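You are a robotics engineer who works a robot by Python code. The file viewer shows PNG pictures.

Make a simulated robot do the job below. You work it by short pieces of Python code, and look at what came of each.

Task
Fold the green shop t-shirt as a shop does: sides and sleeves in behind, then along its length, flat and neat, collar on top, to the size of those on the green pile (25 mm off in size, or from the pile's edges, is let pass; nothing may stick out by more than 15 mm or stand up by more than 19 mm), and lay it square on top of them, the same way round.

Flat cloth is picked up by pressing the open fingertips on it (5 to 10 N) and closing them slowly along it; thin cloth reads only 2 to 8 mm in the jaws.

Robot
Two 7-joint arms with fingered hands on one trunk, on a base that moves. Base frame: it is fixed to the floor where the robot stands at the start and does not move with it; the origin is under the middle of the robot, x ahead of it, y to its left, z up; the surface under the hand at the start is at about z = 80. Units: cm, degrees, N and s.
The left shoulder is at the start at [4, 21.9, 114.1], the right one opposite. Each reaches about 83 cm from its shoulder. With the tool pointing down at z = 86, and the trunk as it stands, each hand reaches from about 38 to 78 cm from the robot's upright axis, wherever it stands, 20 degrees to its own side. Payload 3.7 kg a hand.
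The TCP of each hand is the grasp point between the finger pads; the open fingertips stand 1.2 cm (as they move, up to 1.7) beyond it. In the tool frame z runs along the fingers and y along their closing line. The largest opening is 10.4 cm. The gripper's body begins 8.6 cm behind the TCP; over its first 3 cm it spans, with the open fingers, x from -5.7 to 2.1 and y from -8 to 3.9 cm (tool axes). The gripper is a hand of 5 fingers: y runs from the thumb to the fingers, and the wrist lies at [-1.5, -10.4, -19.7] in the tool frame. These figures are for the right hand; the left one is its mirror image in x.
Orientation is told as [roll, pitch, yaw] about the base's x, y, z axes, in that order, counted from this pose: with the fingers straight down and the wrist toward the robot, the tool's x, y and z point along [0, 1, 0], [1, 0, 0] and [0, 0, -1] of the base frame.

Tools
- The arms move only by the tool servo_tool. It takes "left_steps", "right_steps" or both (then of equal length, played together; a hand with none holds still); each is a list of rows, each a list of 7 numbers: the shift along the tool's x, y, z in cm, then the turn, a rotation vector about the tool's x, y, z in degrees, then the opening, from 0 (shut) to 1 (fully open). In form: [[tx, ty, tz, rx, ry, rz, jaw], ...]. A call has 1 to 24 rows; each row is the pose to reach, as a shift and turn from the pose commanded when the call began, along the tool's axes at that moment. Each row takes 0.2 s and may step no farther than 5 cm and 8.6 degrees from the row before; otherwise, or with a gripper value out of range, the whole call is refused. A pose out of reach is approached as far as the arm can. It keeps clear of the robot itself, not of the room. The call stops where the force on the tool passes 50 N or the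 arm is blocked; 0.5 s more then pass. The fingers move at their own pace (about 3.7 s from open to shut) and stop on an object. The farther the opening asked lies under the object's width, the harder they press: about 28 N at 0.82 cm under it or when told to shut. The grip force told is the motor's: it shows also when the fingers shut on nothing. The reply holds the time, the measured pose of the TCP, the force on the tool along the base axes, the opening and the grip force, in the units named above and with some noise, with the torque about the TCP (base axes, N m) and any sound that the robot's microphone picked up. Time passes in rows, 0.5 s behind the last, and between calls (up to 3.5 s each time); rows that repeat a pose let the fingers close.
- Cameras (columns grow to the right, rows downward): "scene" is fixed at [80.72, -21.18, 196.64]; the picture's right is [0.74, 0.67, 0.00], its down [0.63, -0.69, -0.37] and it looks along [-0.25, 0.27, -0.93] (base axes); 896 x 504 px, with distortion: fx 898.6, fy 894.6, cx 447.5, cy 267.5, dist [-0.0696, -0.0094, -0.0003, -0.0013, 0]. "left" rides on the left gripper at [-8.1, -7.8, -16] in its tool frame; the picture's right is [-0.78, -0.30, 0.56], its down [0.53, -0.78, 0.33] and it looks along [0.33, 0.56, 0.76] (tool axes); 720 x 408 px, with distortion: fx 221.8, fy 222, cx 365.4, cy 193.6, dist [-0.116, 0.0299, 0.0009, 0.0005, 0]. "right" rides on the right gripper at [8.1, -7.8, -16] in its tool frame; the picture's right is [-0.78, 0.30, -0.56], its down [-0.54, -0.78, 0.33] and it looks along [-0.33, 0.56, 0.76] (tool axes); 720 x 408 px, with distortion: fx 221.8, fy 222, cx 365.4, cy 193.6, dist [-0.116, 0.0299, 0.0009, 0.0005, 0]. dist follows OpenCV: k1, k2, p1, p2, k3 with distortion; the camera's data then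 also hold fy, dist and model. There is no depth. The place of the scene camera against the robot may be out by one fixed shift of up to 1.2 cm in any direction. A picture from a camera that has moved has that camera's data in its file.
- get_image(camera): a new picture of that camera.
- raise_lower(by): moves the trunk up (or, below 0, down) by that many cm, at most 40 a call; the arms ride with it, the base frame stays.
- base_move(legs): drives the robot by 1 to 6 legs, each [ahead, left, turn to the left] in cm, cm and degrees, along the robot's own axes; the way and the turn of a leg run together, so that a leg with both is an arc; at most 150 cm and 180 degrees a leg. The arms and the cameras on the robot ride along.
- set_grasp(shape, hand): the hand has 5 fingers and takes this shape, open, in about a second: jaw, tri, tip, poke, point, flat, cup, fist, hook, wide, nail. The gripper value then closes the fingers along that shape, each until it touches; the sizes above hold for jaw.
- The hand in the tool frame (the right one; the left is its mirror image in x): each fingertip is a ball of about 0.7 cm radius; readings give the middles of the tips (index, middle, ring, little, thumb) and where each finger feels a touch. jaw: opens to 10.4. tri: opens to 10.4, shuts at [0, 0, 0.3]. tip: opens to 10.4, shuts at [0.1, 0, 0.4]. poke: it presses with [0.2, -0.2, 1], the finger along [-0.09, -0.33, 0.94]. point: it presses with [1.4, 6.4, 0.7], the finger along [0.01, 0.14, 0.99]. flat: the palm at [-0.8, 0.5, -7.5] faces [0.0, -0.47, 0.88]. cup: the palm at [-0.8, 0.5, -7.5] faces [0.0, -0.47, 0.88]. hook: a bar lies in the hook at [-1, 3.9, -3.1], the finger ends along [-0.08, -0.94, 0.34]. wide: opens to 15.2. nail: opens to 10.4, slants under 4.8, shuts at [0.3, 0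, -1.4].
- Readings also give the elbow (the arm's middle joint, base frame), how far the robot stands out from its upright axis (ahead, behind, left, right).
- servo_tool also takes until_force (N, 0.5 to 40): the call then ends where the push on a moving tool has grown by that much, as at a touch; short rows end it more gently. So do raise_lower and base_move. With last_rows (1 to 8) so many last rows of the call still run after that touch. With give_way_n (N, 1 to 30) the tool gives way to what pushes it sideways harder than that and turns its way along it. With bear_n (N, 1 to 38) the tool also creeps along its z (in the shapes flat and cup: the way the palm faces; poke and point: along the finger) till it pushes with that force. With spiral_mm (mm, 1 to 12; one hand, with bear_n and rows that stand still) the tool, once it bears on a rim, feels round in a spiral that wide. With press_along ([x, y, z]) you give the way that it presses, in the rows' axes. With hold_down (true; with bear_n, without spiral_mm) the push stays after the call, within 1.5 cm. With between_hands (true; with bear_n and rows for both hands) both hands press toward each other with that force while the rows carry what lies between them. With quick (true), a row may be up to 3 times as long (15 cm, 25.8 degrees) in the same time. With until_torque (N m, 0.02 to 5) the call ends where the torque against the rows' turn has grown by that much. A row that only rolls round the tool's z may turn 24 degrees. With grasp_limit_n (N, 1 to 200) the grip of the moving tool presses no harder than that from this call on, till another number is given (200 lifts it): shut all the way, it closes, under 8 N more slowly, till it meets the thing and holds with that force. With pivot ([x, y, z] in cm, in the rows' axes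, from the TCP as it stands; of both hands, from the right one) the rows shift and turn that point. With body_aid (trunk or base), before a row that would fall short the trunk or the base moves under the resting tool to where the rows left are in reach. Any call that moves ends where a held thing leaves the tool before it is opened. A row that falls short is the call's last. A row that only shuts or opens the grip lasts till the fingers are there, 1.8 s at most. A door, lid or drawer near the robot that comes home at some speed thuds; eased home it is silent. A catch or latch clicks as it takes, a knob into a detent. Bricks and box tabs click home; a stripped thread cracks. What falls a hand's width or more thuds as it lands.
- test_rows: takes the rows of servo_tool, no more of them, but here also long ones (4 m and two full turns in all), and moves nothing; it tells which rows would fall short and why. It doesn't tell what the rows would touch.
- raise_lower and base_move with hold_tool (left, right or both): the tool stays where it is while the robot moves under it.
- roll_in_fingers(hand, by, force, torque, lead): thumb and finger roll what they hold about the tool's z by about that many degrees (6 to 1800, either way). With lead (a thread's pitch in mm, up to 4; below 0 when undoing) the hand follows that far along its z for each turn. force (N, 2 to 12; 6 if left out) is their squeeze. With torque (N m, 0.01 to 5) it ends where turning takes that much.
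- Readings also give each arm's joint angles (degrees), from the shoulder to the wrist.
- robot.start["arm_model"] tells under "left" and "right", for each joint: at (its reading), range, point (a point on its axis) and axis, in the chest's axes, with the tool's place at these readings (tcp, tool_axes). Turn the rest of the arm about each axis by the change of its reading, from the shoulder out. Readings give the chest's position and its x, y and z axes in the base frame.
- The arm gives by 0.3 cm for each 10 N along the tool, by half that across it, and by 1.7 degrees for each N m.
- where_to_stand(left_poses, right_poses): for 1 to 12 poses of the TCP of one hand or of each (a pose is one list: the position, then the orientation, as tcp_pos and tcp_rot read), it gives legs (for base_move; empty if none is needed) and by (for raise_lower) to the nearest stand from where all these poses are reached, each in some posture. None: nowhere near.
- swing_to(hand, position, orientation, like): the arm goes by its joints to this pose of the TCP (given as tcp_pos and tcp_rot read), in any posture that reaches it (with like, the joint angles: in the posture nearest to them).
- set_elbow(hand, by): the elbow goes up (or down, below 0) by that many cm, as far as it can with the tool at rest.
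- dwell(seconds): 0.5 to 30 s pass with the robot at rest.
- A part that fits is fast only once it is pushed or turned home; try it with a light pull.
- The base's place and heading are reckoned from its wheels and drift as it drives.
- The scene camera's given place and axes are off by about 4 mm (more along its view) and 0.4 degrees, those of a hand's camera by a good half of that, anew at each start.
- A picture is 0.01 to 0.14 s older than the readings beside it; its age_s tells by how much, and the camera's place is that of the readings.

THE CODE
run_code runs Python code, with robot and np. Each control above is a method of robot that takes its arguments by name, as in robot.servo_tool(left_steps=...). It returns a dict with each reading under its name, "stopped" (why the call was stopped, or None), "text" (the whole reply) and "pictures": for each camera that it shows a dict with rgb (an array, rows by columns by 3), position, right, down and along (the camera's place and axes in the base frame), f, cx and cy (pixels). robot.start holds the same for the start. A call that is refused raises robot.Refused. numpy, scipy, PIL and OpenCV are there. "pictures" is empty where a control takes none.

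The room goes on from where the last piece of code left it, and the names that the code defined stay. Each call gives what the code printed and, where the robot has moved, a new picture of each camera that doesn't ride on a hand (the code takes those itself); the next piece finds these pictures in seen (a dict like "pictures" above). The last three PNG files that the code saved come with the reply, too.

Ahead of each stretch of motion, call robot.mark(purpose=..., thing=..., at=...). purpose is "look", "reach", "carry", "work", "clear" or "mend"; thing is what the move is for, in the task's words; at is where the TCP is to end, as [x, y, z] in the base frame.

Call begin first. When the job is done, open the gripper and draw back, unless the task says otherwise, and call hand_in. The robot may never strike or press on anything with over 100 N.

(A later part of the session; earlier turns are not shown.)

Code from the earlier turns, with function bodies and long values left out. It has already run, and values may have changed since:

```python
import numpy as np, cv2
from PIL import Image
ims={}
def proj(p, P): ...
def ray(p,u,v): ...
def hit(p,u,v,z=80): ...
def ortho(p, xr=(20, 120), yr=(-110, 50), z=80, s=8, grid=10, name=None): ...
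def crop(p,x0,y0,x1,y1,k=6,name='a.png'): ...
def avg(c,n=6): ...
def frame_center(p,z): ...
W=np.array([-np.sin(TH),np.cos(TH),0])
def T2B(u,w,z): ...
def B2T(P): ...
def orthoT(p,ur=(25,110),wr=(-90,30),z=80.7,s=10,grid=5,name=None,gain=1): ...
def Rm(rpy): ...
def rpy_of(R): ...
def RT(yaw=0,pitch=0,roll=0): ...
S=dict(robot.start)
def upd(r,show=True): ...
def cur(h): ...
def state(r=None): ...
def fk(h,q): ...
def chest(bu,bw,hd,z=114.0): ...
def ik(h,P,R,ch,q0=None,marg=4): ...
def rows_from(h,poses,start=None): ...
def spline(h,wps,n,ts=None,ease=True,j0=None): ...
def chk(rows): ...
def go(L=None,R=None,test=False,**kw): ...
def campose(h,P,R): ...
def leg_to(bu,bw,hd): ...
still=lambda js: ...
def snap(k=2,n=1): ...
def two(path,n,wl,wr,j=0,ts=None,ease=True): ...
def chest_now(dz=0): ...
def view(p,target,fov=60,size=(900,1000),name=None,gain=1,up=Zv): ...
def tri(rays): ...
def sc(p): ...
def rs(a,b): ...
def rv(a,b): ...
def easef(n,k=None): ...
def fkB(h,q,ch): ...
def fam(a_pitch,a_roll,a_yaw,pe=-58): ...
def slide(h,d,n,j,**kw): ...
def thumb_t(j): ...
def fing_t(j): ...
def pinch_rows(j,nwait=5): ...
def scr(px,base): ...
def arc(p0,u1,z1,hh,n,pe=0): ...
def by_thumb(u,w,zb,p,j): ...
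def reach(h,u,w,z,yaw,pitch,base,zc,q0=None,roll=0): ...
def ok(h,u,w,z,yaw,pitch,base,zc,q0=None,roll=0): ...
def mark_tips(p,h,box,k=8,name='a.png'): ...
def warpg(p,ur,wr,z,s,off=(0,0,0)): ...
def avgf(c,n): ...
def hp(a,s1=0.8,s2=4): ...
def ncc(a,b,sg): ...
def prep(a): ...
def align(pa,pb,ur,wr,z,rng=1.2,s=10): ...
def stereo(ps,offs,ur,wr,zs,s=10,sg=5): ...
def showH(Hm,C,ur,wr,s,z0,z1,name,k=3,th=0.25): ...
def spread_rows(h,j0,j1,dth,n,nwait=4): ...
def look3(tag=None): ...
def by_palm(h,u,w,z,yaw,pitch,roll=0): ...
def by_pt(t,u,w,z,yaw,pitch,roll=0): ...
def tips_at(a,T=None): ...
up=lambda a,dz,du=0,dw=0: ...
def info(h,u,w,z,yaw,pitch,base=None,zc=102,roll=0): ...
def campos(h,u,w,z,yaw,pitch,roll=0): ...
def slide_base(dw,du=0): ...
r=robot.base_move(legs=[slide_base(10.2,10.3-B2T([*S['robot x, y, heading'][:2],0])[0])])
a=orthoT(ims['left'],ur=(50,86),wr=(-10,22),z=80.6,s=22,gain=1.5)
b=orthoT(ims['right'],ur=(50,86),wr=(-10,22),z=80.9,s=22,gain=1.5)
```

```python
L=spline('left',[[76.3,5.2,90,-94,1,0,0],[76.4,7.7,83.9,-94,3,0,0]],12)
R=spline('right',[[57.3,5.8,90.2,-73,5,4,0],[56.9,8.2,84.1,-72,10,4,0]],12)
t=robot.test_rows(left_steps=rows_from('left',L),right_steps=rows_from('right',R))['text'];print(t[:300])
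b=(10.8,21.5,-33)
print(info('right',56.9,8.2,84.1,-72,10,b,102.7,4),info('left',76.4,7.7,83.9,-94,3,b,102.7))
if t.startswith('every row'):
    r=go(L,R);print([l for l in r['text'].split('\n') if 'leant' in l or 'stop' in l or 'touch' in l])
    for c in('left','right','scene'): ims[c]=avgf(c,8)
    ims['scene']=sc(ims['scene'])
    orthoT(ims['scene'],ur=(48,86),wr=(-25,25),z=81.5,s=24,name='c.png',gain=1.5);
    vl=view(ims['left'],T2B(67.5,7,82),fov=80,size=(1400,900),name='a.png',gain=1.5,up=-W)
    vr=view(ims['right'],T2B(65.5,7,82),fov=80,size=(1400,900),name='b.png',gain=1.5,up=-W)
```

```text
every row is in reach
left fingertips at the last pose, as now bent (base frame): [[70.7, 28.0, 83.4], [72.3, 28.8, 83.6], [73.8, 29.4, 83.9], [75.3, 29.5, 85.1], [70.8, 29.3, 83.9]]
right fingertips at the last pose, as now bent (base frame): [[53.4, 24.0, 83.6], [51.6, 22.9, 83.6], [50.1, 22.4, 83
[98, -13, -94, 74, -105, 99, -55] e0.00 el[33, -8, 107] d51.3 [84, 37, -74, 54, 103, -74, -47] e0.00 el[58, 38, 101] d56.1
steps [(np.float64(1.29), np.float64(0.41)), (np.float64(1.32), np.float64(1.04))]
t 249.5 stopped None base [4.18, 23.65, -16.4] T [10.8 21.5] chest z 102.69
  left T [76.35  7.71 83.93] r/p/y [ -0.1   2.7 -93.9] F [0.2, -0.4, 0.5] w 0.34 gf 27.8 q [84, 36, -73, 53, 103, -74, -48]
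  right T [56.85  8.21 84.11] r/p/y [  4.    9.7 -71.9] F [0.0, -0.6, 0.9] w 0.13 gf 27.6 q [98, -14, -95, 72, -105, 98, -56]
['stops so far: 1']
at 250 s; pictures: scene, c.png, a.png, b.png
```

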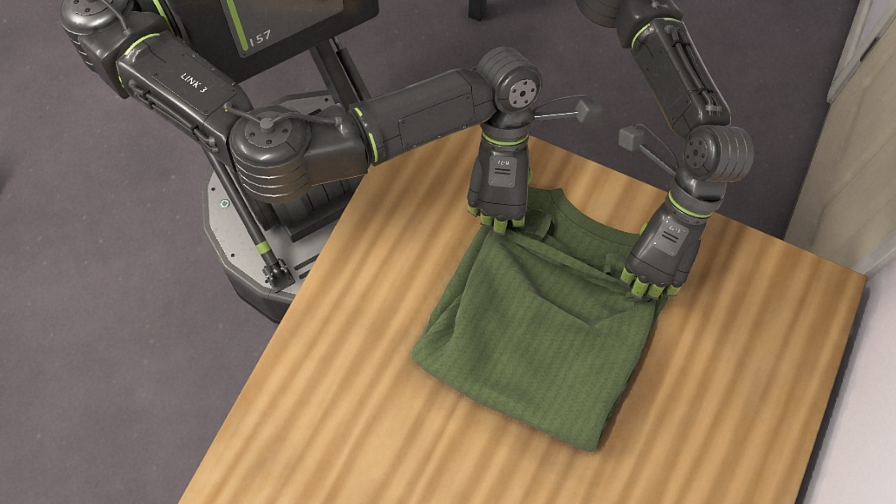

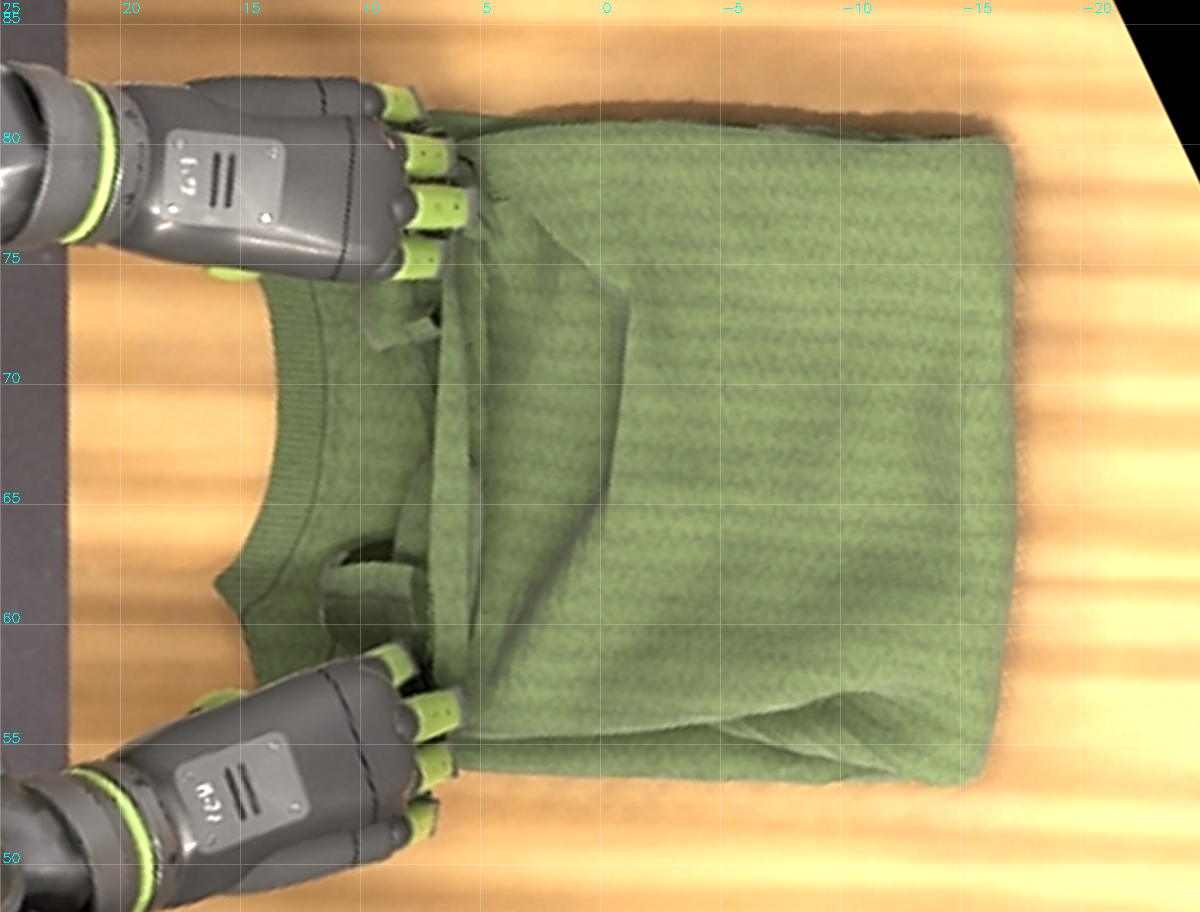

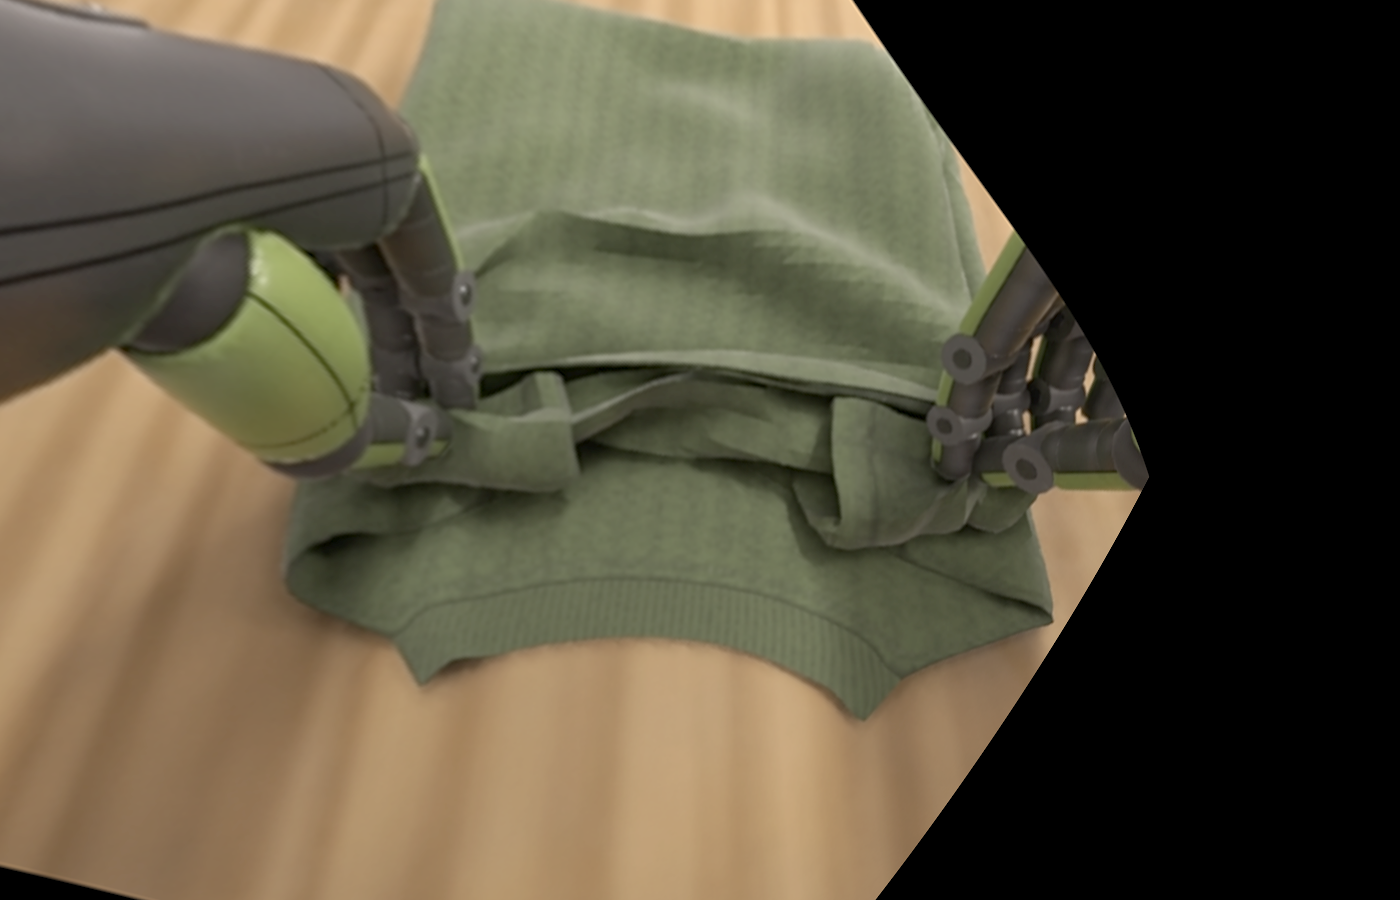

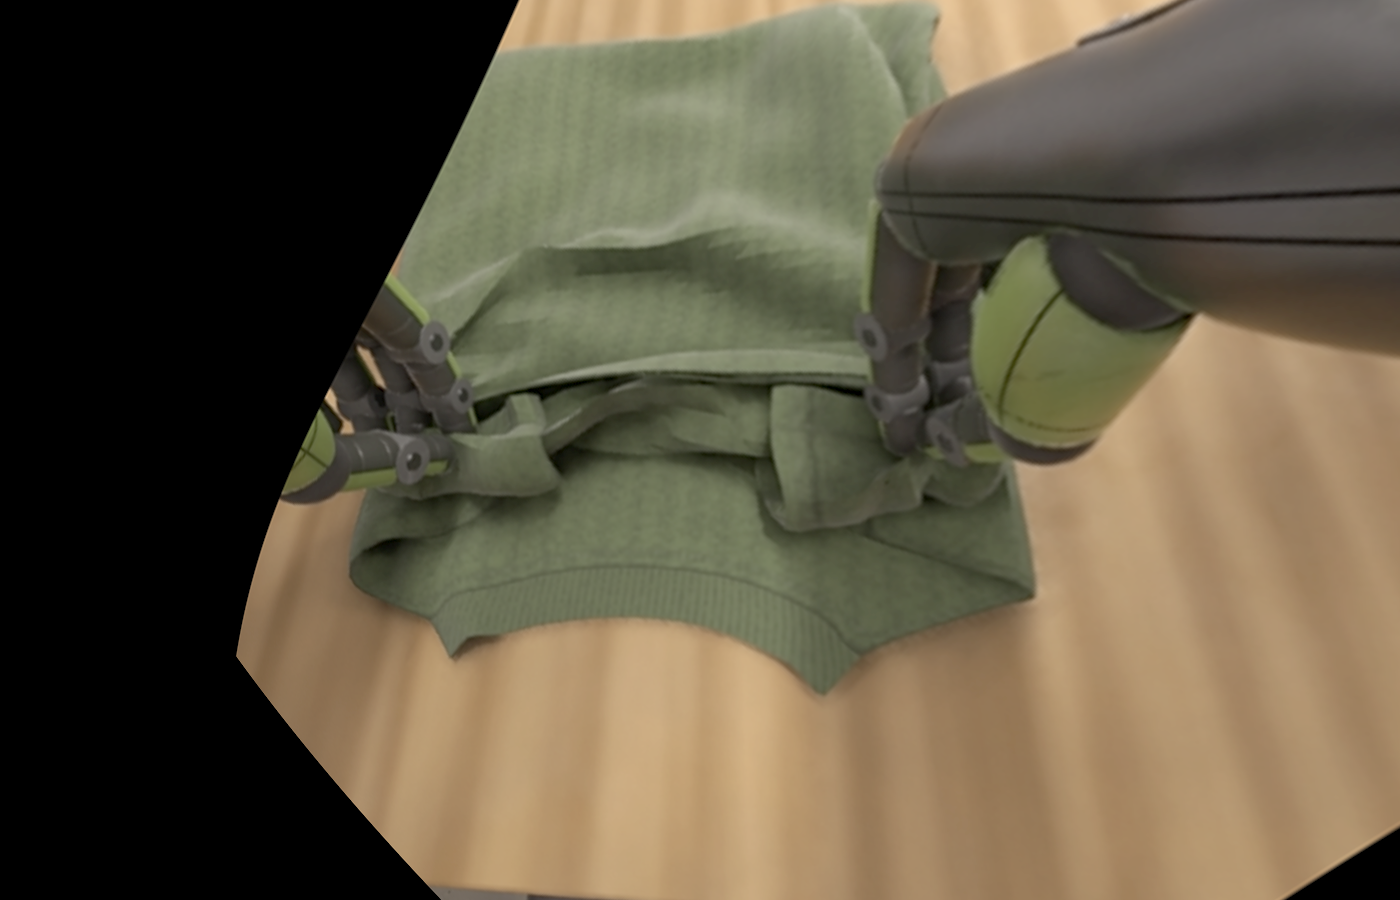

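```python
for c in('left','right','scene'): ims[c]=avgf(c,24)
ims['scene']=sc(ims['scene'])
print([B2T(ims[c]['position']).round(1) for c in('left','right','scene')])
# align on the collar band, which lies flat on the table
for z in(80.6,):
    print(align(ims['scene'],ims['left'],(62,73),(10,16),z,rng=1.5),align(ims['scene'],ims['right'],(62,73),(10,16),z,rng=1.5))
oL=align(ims['scene'],ims['left'],(62,73),(10,16),80.6,rng=1.5)[0];oR=align(ims['scene'],ims['right'],(62,73),(10,16),80.6,rng=1.5)[0]
ur,wr=(52,83),(-19,15)
Hm,C=stereo([ims['scene'],ims['left'],ims['right']],[(0,0,0),oL,oR],ur,wr,np.arange(80,87,0.08),sg=6)
showH(Hm,C,ur,wr,10,80,86.5,'a.png',k=3,th=0.22)
```

```text
[array([ 68.9,  15.4, 100.3]), array([ 61.9,  14.9, 101.7]), array([ 72.1, -42.8, 196.6])]
((np.float64(0.4), np.float64(-0.4), 0), 0.67) ((np.float64(-0.2), np.float64(-0.6), 0), 0.77)
at 250 s; pictures: a.png
```

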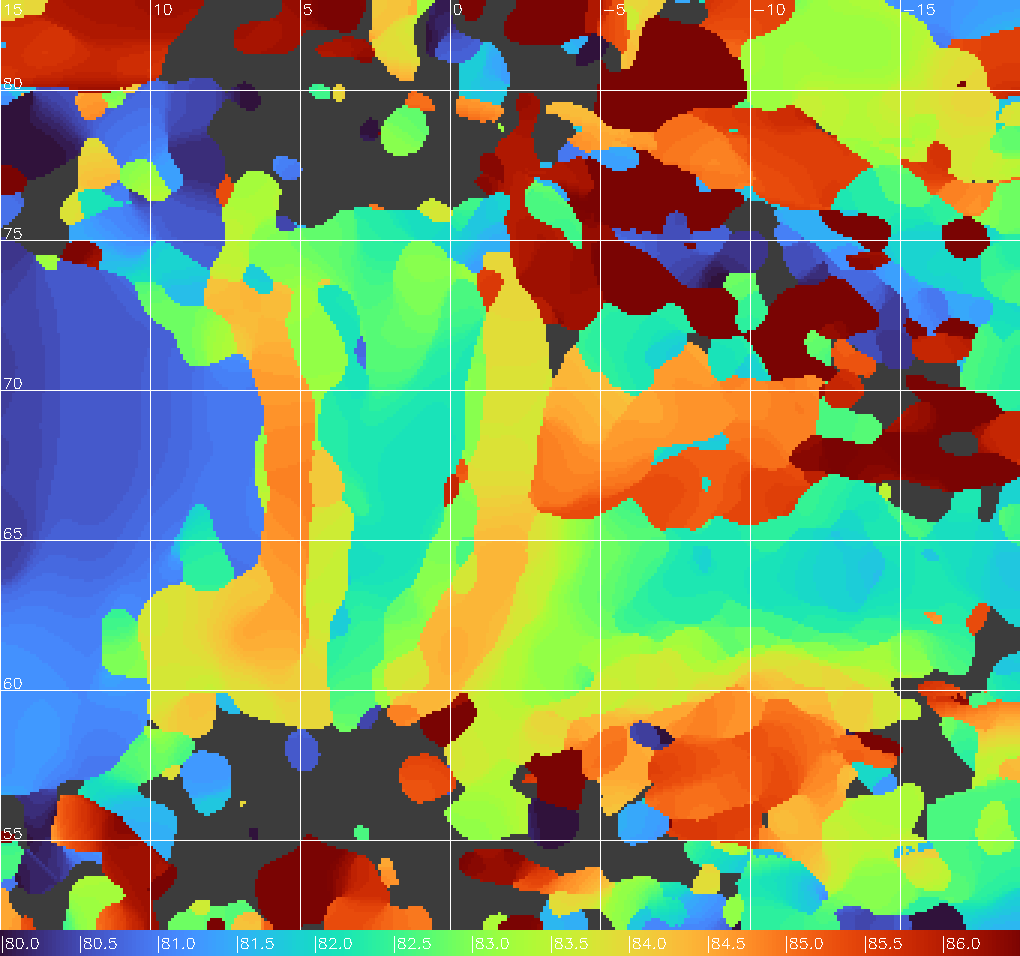

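```python
robot.mark(purpose='mend',thing='green t-shirt: lay the hem back to fold anew',at=list(map(float,T2B(76,-48,82.5))))
L=spline('left',[[76.2,6.6,89,-94,1,0,0],[76.0,4.2,95.2,-94,0,0,0]],9)
R=spline('right',[[58.0,7.1,89.2,-73,7,4,0],[59.0,4.8,95.4,-73,4,4,0]],9)
t=robot.test_rows(left_steps=rows_from('left',L),right_steps=rows_from('right',R))['text'];print(t[:100])
if t.startswith('every row'):
    go(L,R)
    r=robot.base_move(legs=[slide_base(-46.0,-0.1)]);upd(r)
    for c in('left','right','scene'): ims[c]=avgf(c,6)
    ims['scene']=sc(ims['scene'])
    orthoT(ims['scene'],ur=(48,86),wr=(-32,20),z=81,s=24,name='c.png',gain=1.5);
    vl=view(ims['left'],T2B(67.5,-38,88),fov=85,size=(1300,1000),name='a.png',gain=1.5,up=-W)
```

```text
every row is in reach
left fingertips at the last pose, as now bent (base frame): [[71.4, 24.4, 94.8
steps [(np.float64(1.88), np.float64(0.6)), (np.float64(1.91), np.float64(0.99))]
t 251.7 stopped None base [4.18, 23.65, -16.4] T [10.8 21.5] chest z 102.69
  left T [76.    4.14 95.16] r/p/y [  0.2   0.5 -94. ] F [0.0, -0.3, -0.4] w 0.31 gf 27.8 q [96, 28, -70, 42, 102, -83, -46]
  right T [59.01  4.76 95.44] r/p/y [  4.    4.1 -73.1] F [-0.2, -0.2, 0.0] w 0.13 gf 27.9 q [110, -15, -90, 62, -102, 105, -67]
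t 254.9 stopped None base [16.19, -20.81, -17.1] T [  9.6 -24.6] chest z 102.68
  left T [ 74.93 -42.48  95.1 ] r/p/y [  0.1   0.4 -94.7] F [0.0, -0.4, -0.4] w 0.31 gf 28.1 q [95, 28, -69, 42, 102, -83, -46]
  right T [ 58.01 -41.7   95.37] r/p/y [  4.    4.2 -73.8] F [-0.5, -0.1, -0.1] w 0.13 gf 27.9 q [110, -15, -90, 61, -102, 105, -67]
at 255 s; pictures: scene, c.png, a.png
```

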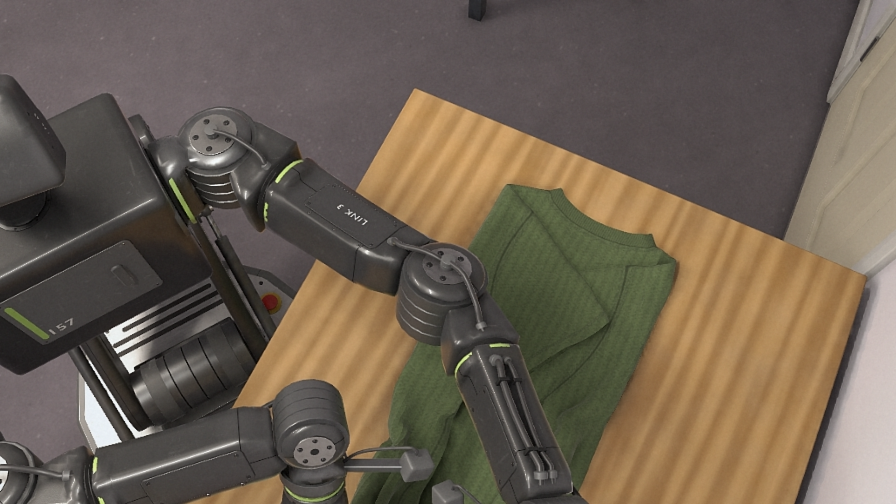

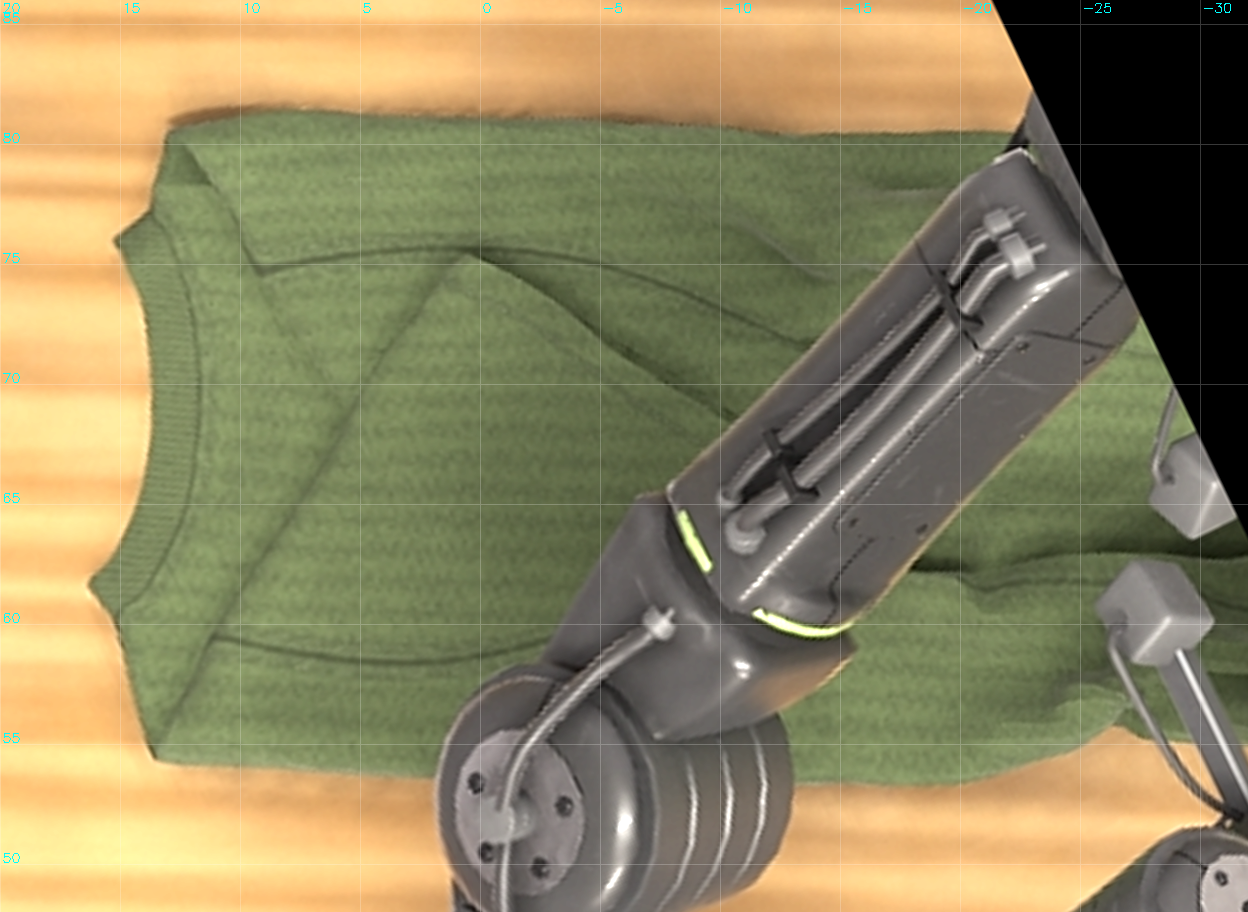

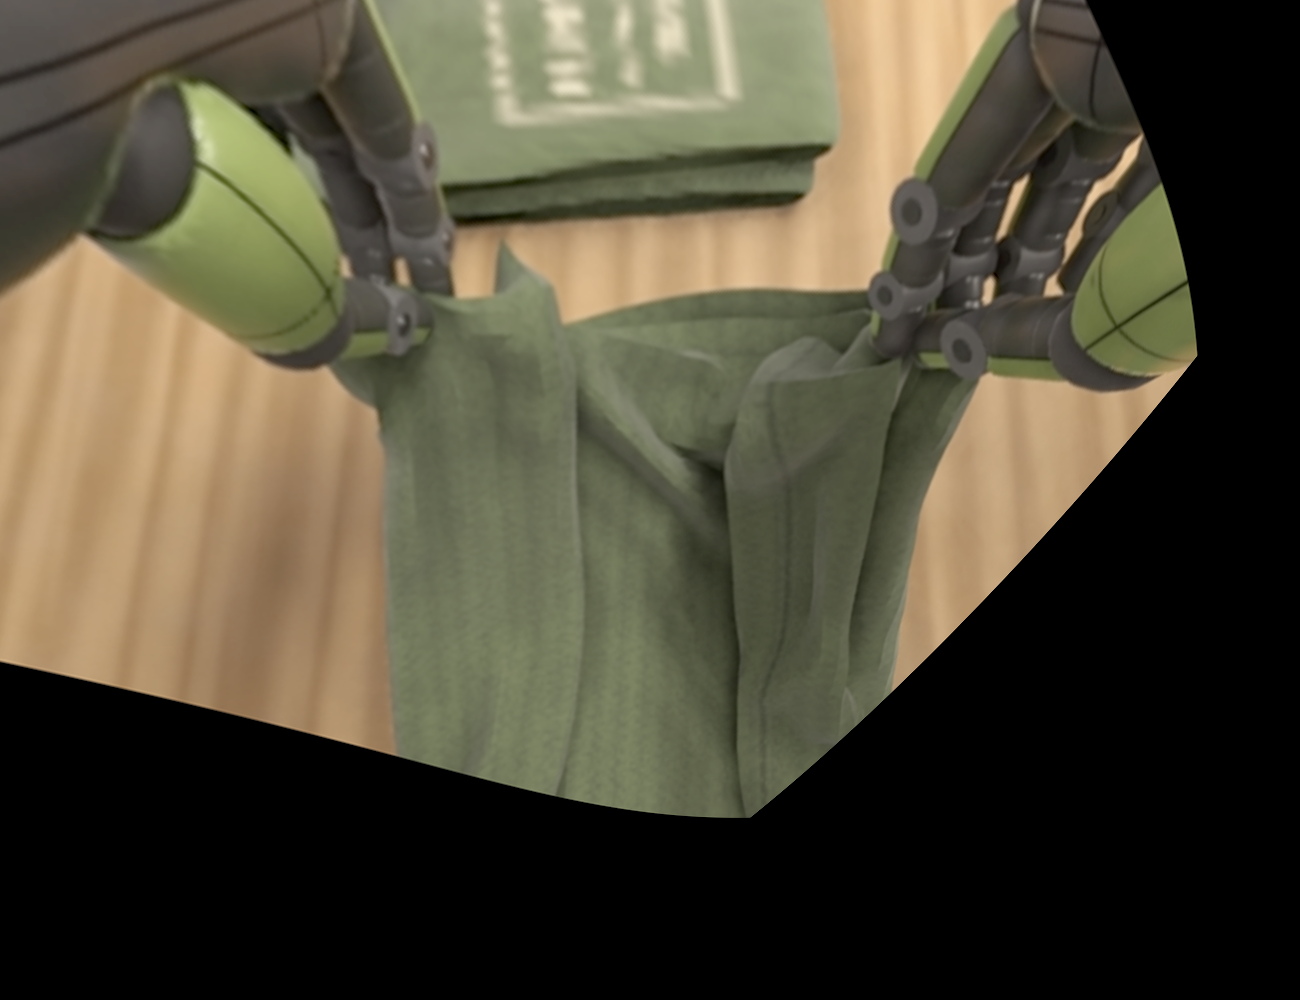

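```python
L=spline('left',[[75.3,-45.6,88.5,-94,0,0,0],[75.6,-47.6,83.0,-93,-3,0,0]],10)
R=spline('right',[[57.7,-45.0,88.7,-75,2,4,0],[57.6,-47.2,83.2,-75,-2,4,0]],10)
t=robot.test_rows(left_steps=rows_from('left',L),right_steps=rows_from('right',R))['text'];print(t[:100])
b=(9.6,-24.6,-33.7);print(info('left',75.6,-47.6,83,-93,-3,b,102.7))
if t.startswith('every row'):
    go(L,R)
    for c in('left','right','scene'): ims[c]=avgf(c,6)
    ims['scene']=sc(ims['scene'])
    orthoT(ims['scene'],ur=(48,86),wr=(-32,20),z=81,s=24,name='c.png',gain=1.5);
    a=orthoT(ims['left'],ur=(50,86),wr=(-56,-28),z=80.8,s=24,gain=1.4)
    b=orthoT(ims['right'],ur=(50,86),wr=(-56,-28),z=81.1,s=24,gain=1.4)
    Image.fromarray(np.hstack([a,b])).save('a.png')
```

```text
every row is in reach
left fingertips at the last pose, as now bent (base frame): [[85.8, -25.3, 82.
[83, 23, -69, 37, 102, -69, -51] e0.00 el[56, -17, 100] d59.1
steps [(np.float64(1.88), np.float64(1.04)), (np.float64(1.91), np.float64(1.2))]
t 257.8 stopped None base [16.2, -20.81, -17.1] T [  9.6 -24.6] chest z 102.68
  left T [ 75.68 -47.57  82.98] r/p/y [  0.   -2.9 -93.2] F [-0.1, 0.1, 0.0] w 0.31 gf 27.3 q [83, 22, -67, 35, 100, -70, -52]
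  right T [ 57.63 -47.17  83.27] r/p/y [  4.2  -1.8 -74.8] F [-0.3, 0.1, 0.2] w 0.13 gf 27.8 q [95, -8, -96, 73, -119, 102, -60]
at 258 s; pictures: scene, c.png, a.png
```

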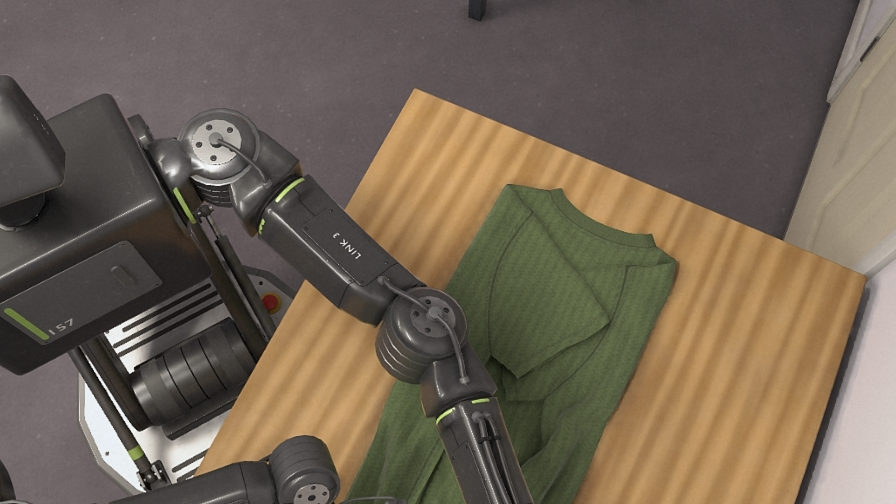

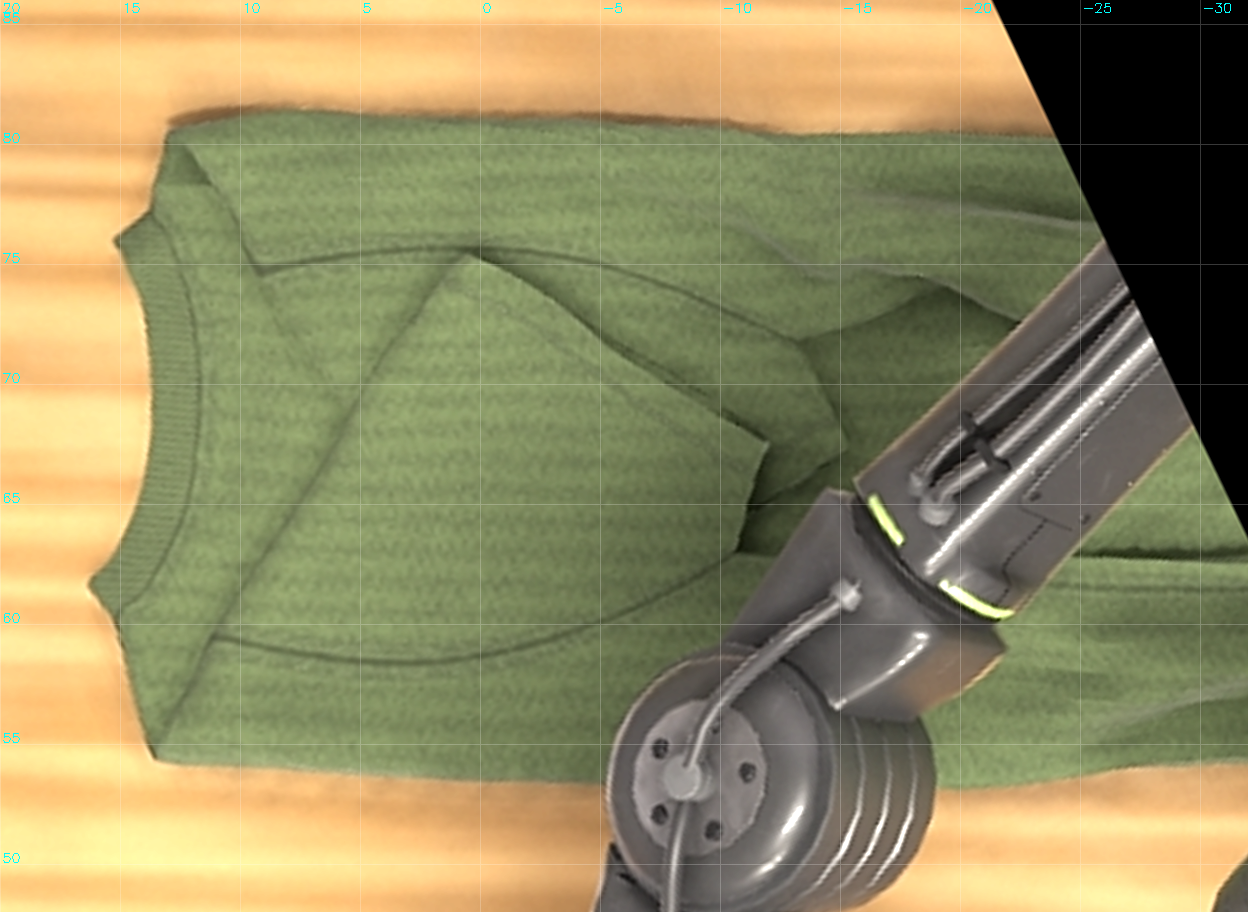

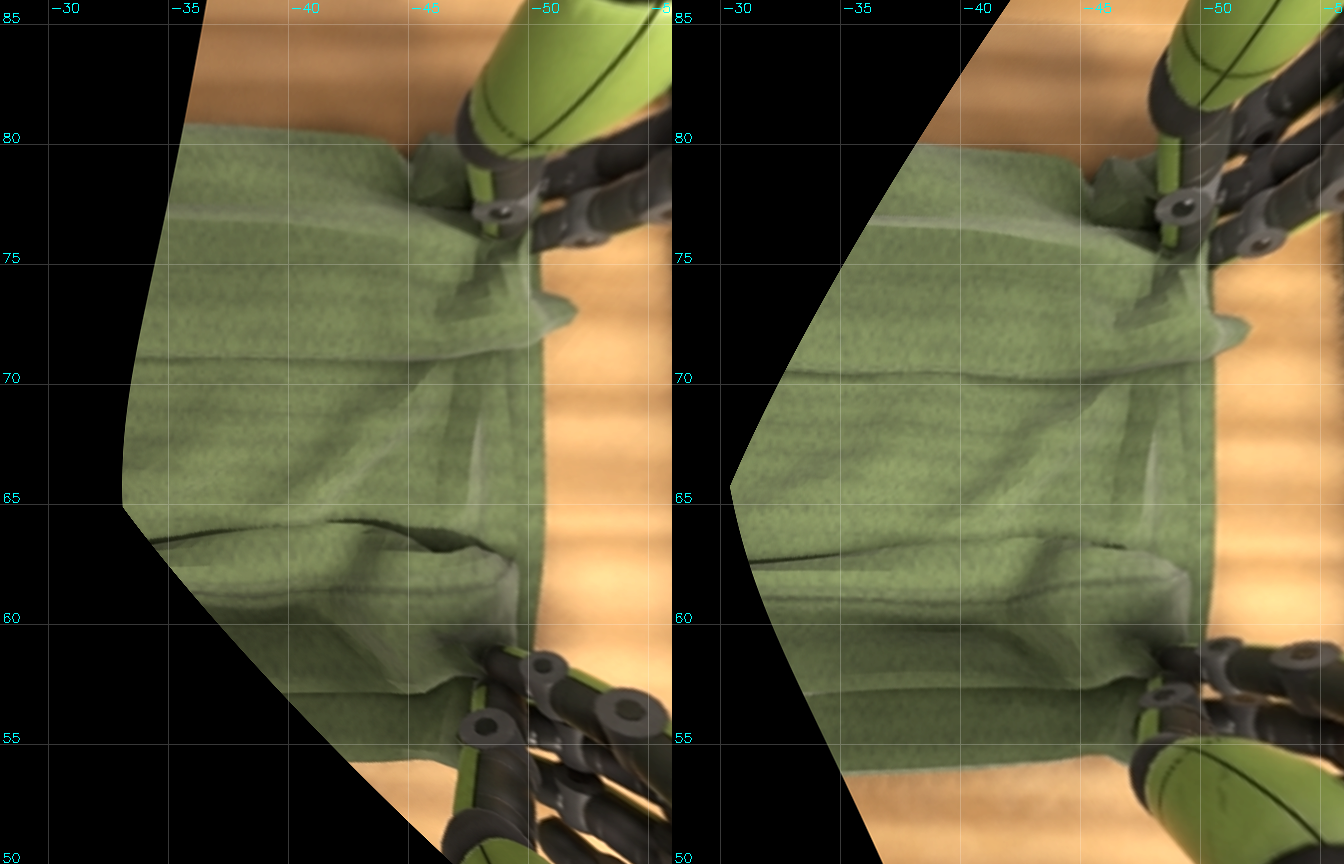

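```python
robot.mark(purpose='mend',thing='green t-shirt: let go of the hem',at=list(map(float,T2B(76,-44,94))))
L=spline('left',[[75.7,-48.0,83.0,-93,-3,0,0.2],[75.8,-48.6,84.2,-93,-2,0,0.36],[76.5,-47,88,-90,0,0,0.45],[77,-45,93,-88,0,0,0.45]],16,ts=[0.25,0.45,0.72,1])
R=spline('right',[[57.6,-47.6,83.3,-75,-2,4,0.2],[57.6,-48.2,84.5,-75,-1,4,0.36],[57.2,-47,88,-75,0,3,0.45],[56.8,-45,93,-75,0,2,0.45]],16,ts=[0.25,0.45,0.72,1])
t=robot.test_rows(left_steps=rows_from('left',L),right_steps=rows_from('right',R))['text'];print(t[:100])
if t.startswith('every row'):
    go(L,R)
    for c in('left','right','scene'): ims[c]=avgf(c,16)
    ims['scene']=sc(ims['scene'])
    orthoT(ims['scene'],ur=(48,86),wr=(-32,20),z=81,s=24,name='c.png',gain=1.5);
    a=orthoT(ims['left'],ur=(50,86),wr=(-56,-24),z=80.8,s=22,gain=1.4)
    b=orthoT(ims['right'],ur=(50,86),wr=(-56,-24),z=81.1,s=22,gain=1.4)
    Image.fromarray(np.hstack([a,b])).save('a.png')
    Image.fromarray(ims['right']['rgb']).resize((1440,816),Image.BICUBIC).save('b.png')
```

```text
every row is in reach
left fingertips at the last pose, as now bent (base frame): [[86.4, -22.4, 92.
steps [(np.float64(1.47), np.float64(1.3)), (np.float64(1.47), np.float64(0.5))]
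t 261.4 stopped None base [16.2, -20.82, -17.1] T [  9.6 -24.6] chest z 102.68
  left T [ 77.03 -44.93  93.02] r/p/y [  0.2   0.  -87.7] F [0.1, -0.2, -0.1] w 4.6 gf 0.0 q [95, 23, -71, 33, 100, -78, -44]
  right T [ 56.79 -44.86  92.98] r/p/y [  1.7  -0.1 -75.2] F [-0.3, -0.5, 0.1] w 4.6 gf 0.2 q [106, -11, -92, 68, -108, 108, -65]
at 261 s; pictures: scene, c.png, a.png, b.png
```

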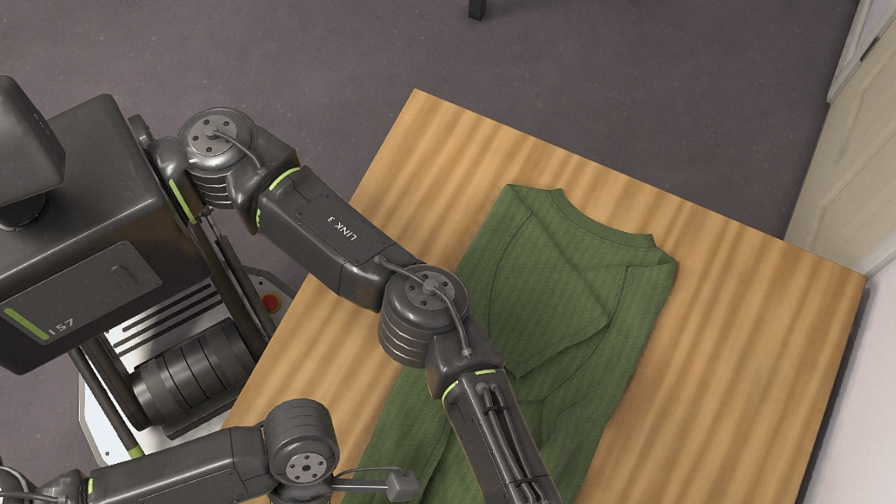

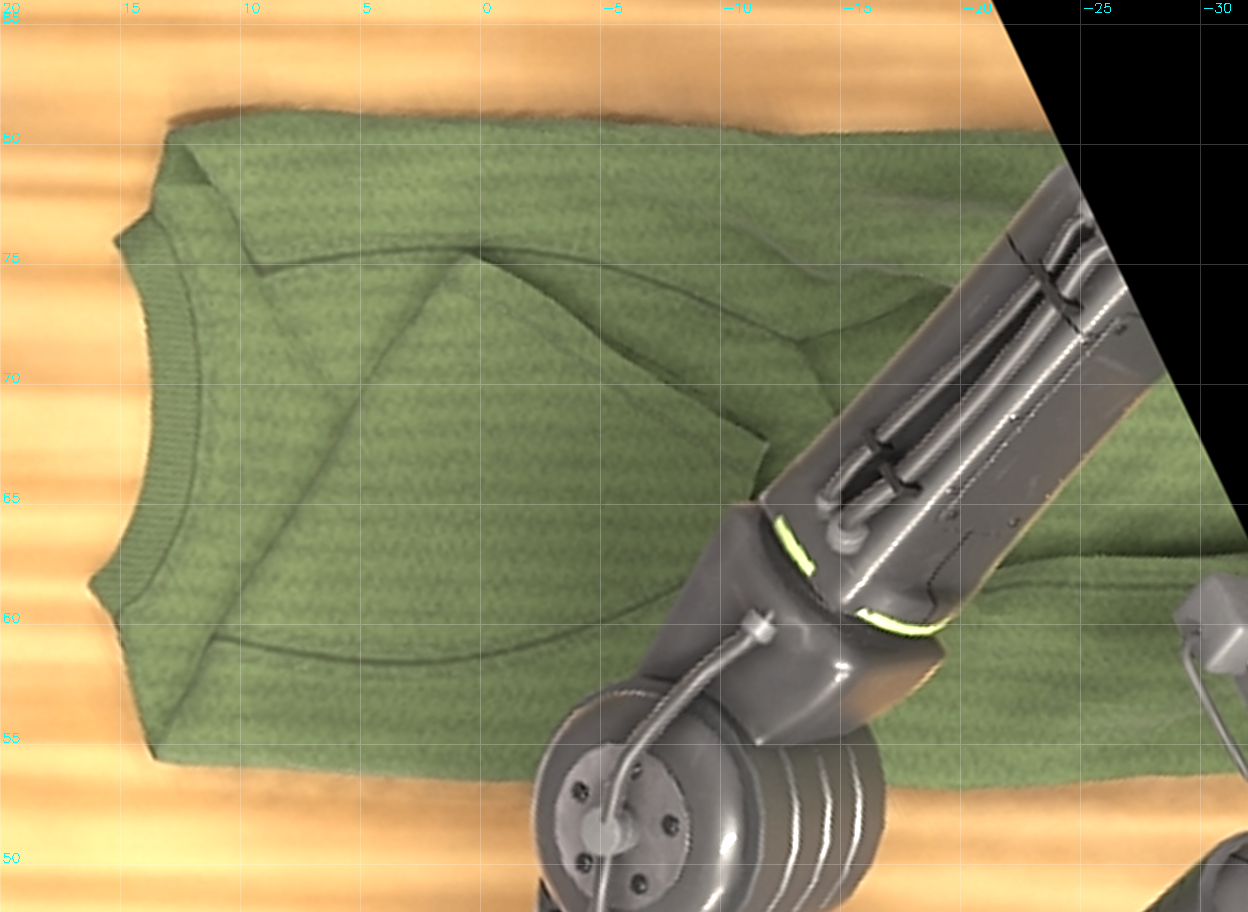

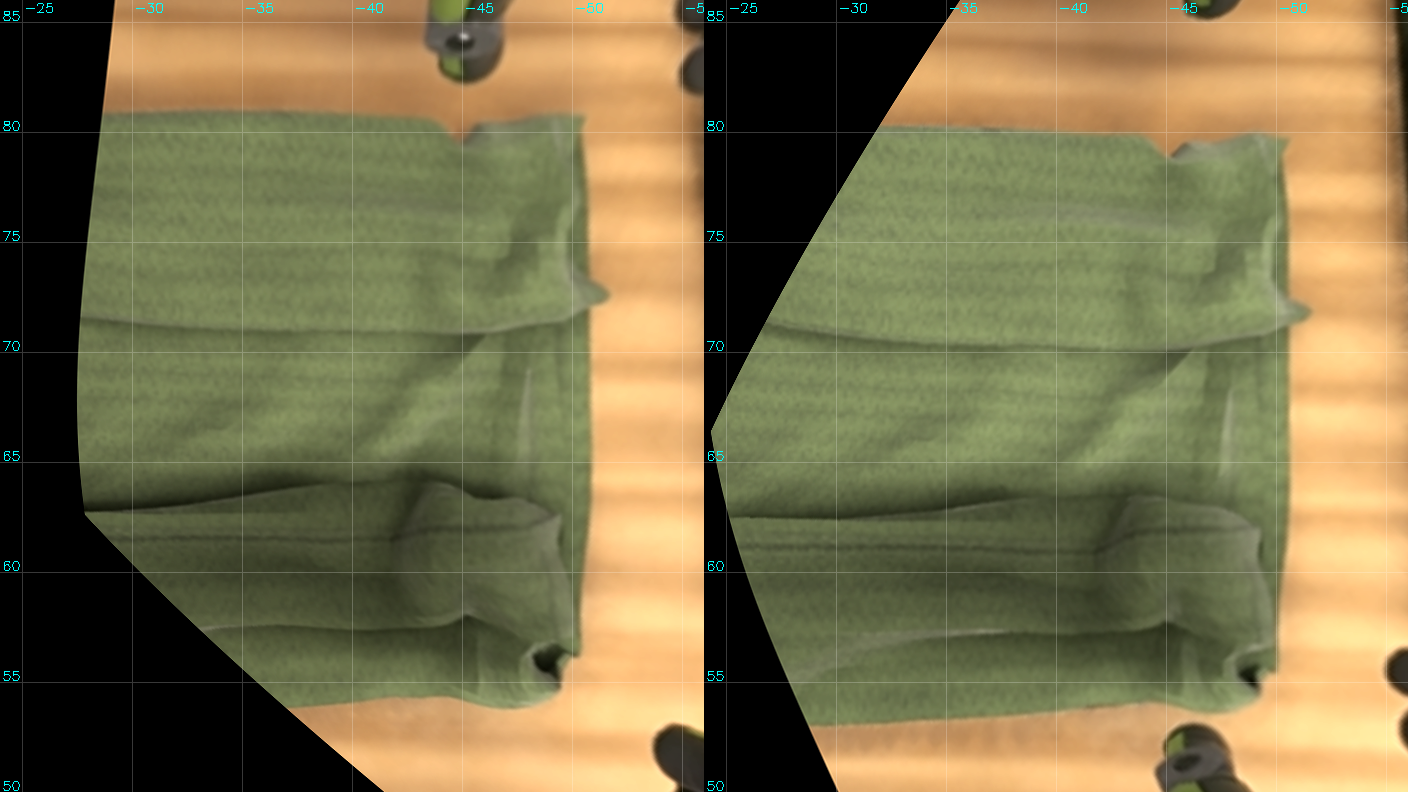

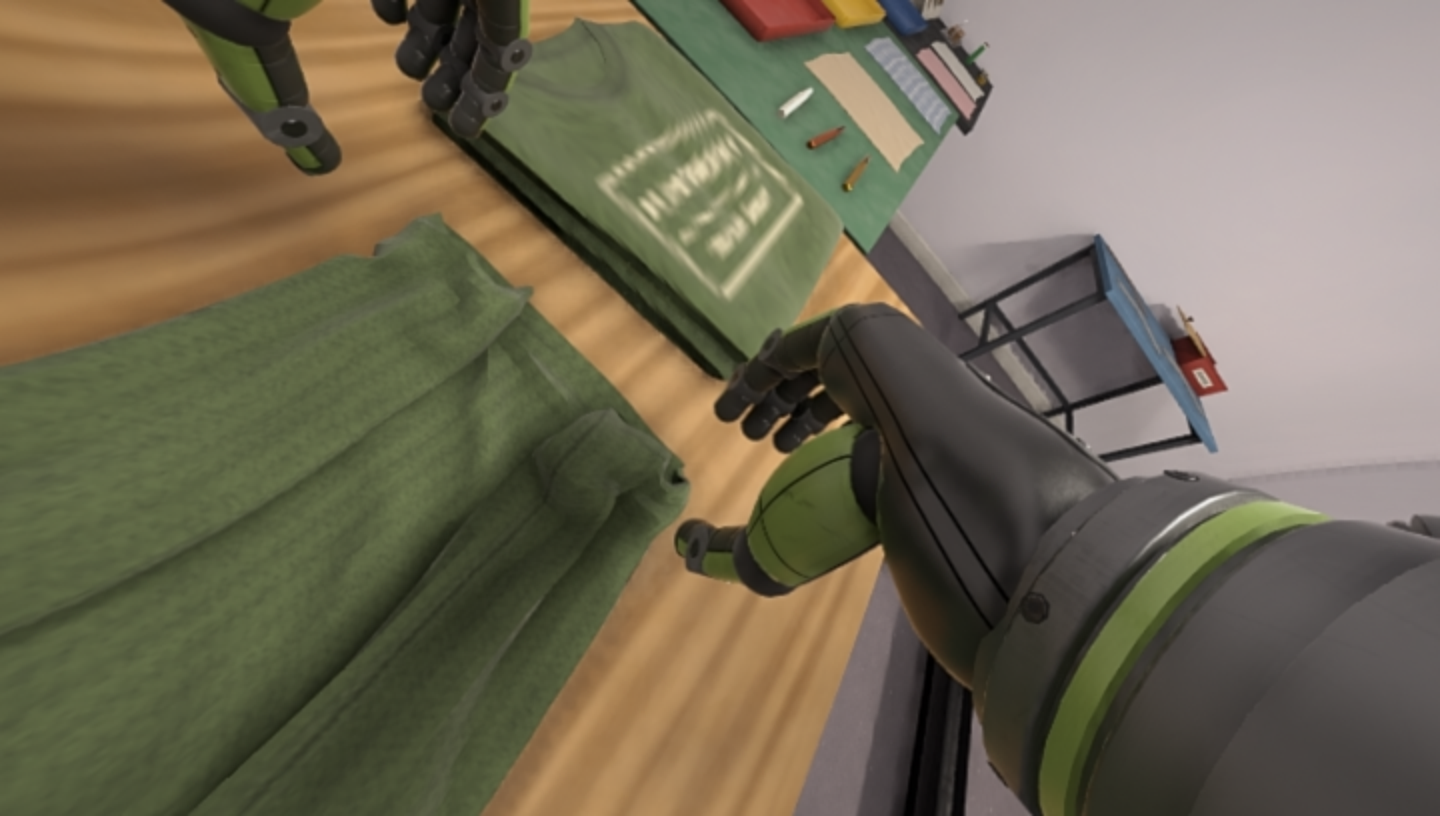

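```python
for c in('left','right'): ims[c]=avgf(c,30)
print([B2T(ims[c]['position']).round(1) for c in('left','right')])
for ur_,wr_ in(((65,70),(-39,-30)),((72,79),(-42,-34)),((64,70),(-50,-47))):
    print(align(ims['left'],ims['right'],ur_,wr_,80.65,rng=1.5))
o=align(ims['left'],ims['right'],(65,70),(-39,-30),80.65,rng=1.5)[0]
ur,wr=(51,83),(-54,-26)
Hm,C=stereo([ims['left'],ims['right']],[(0,0,0),o],ur,wr,np.arange(79.6,85.5,0.08),sg=5)
showH(Hm,C,ur,wr,10,80,84.5,'a.png',k=3,th=0.3)
vr=view(ims['right'],T2B(58,-41,82),fov=42,size=(1200,900),name='b.png',gain=1.8,up=-W)
vl=view(ims['left'],T2B(59,-43,82),fov=38,size=(1200,900),name='c.png',gain=1.8)
```

```text
[array([ 68.7, -37.4, 109. ]), array([ 62.1, -35.5, 109.2])]
((np.float64(-0.5), np.float64(-0.1), 0), 0.84)
((np.float64(-0.5), np.float64(-0.2), 0), 0.85)
((np.float64(-0.8), np.float64(0.0), 0), 0.81)
at 261 s; pictures: a.png, b.png, c.png
```

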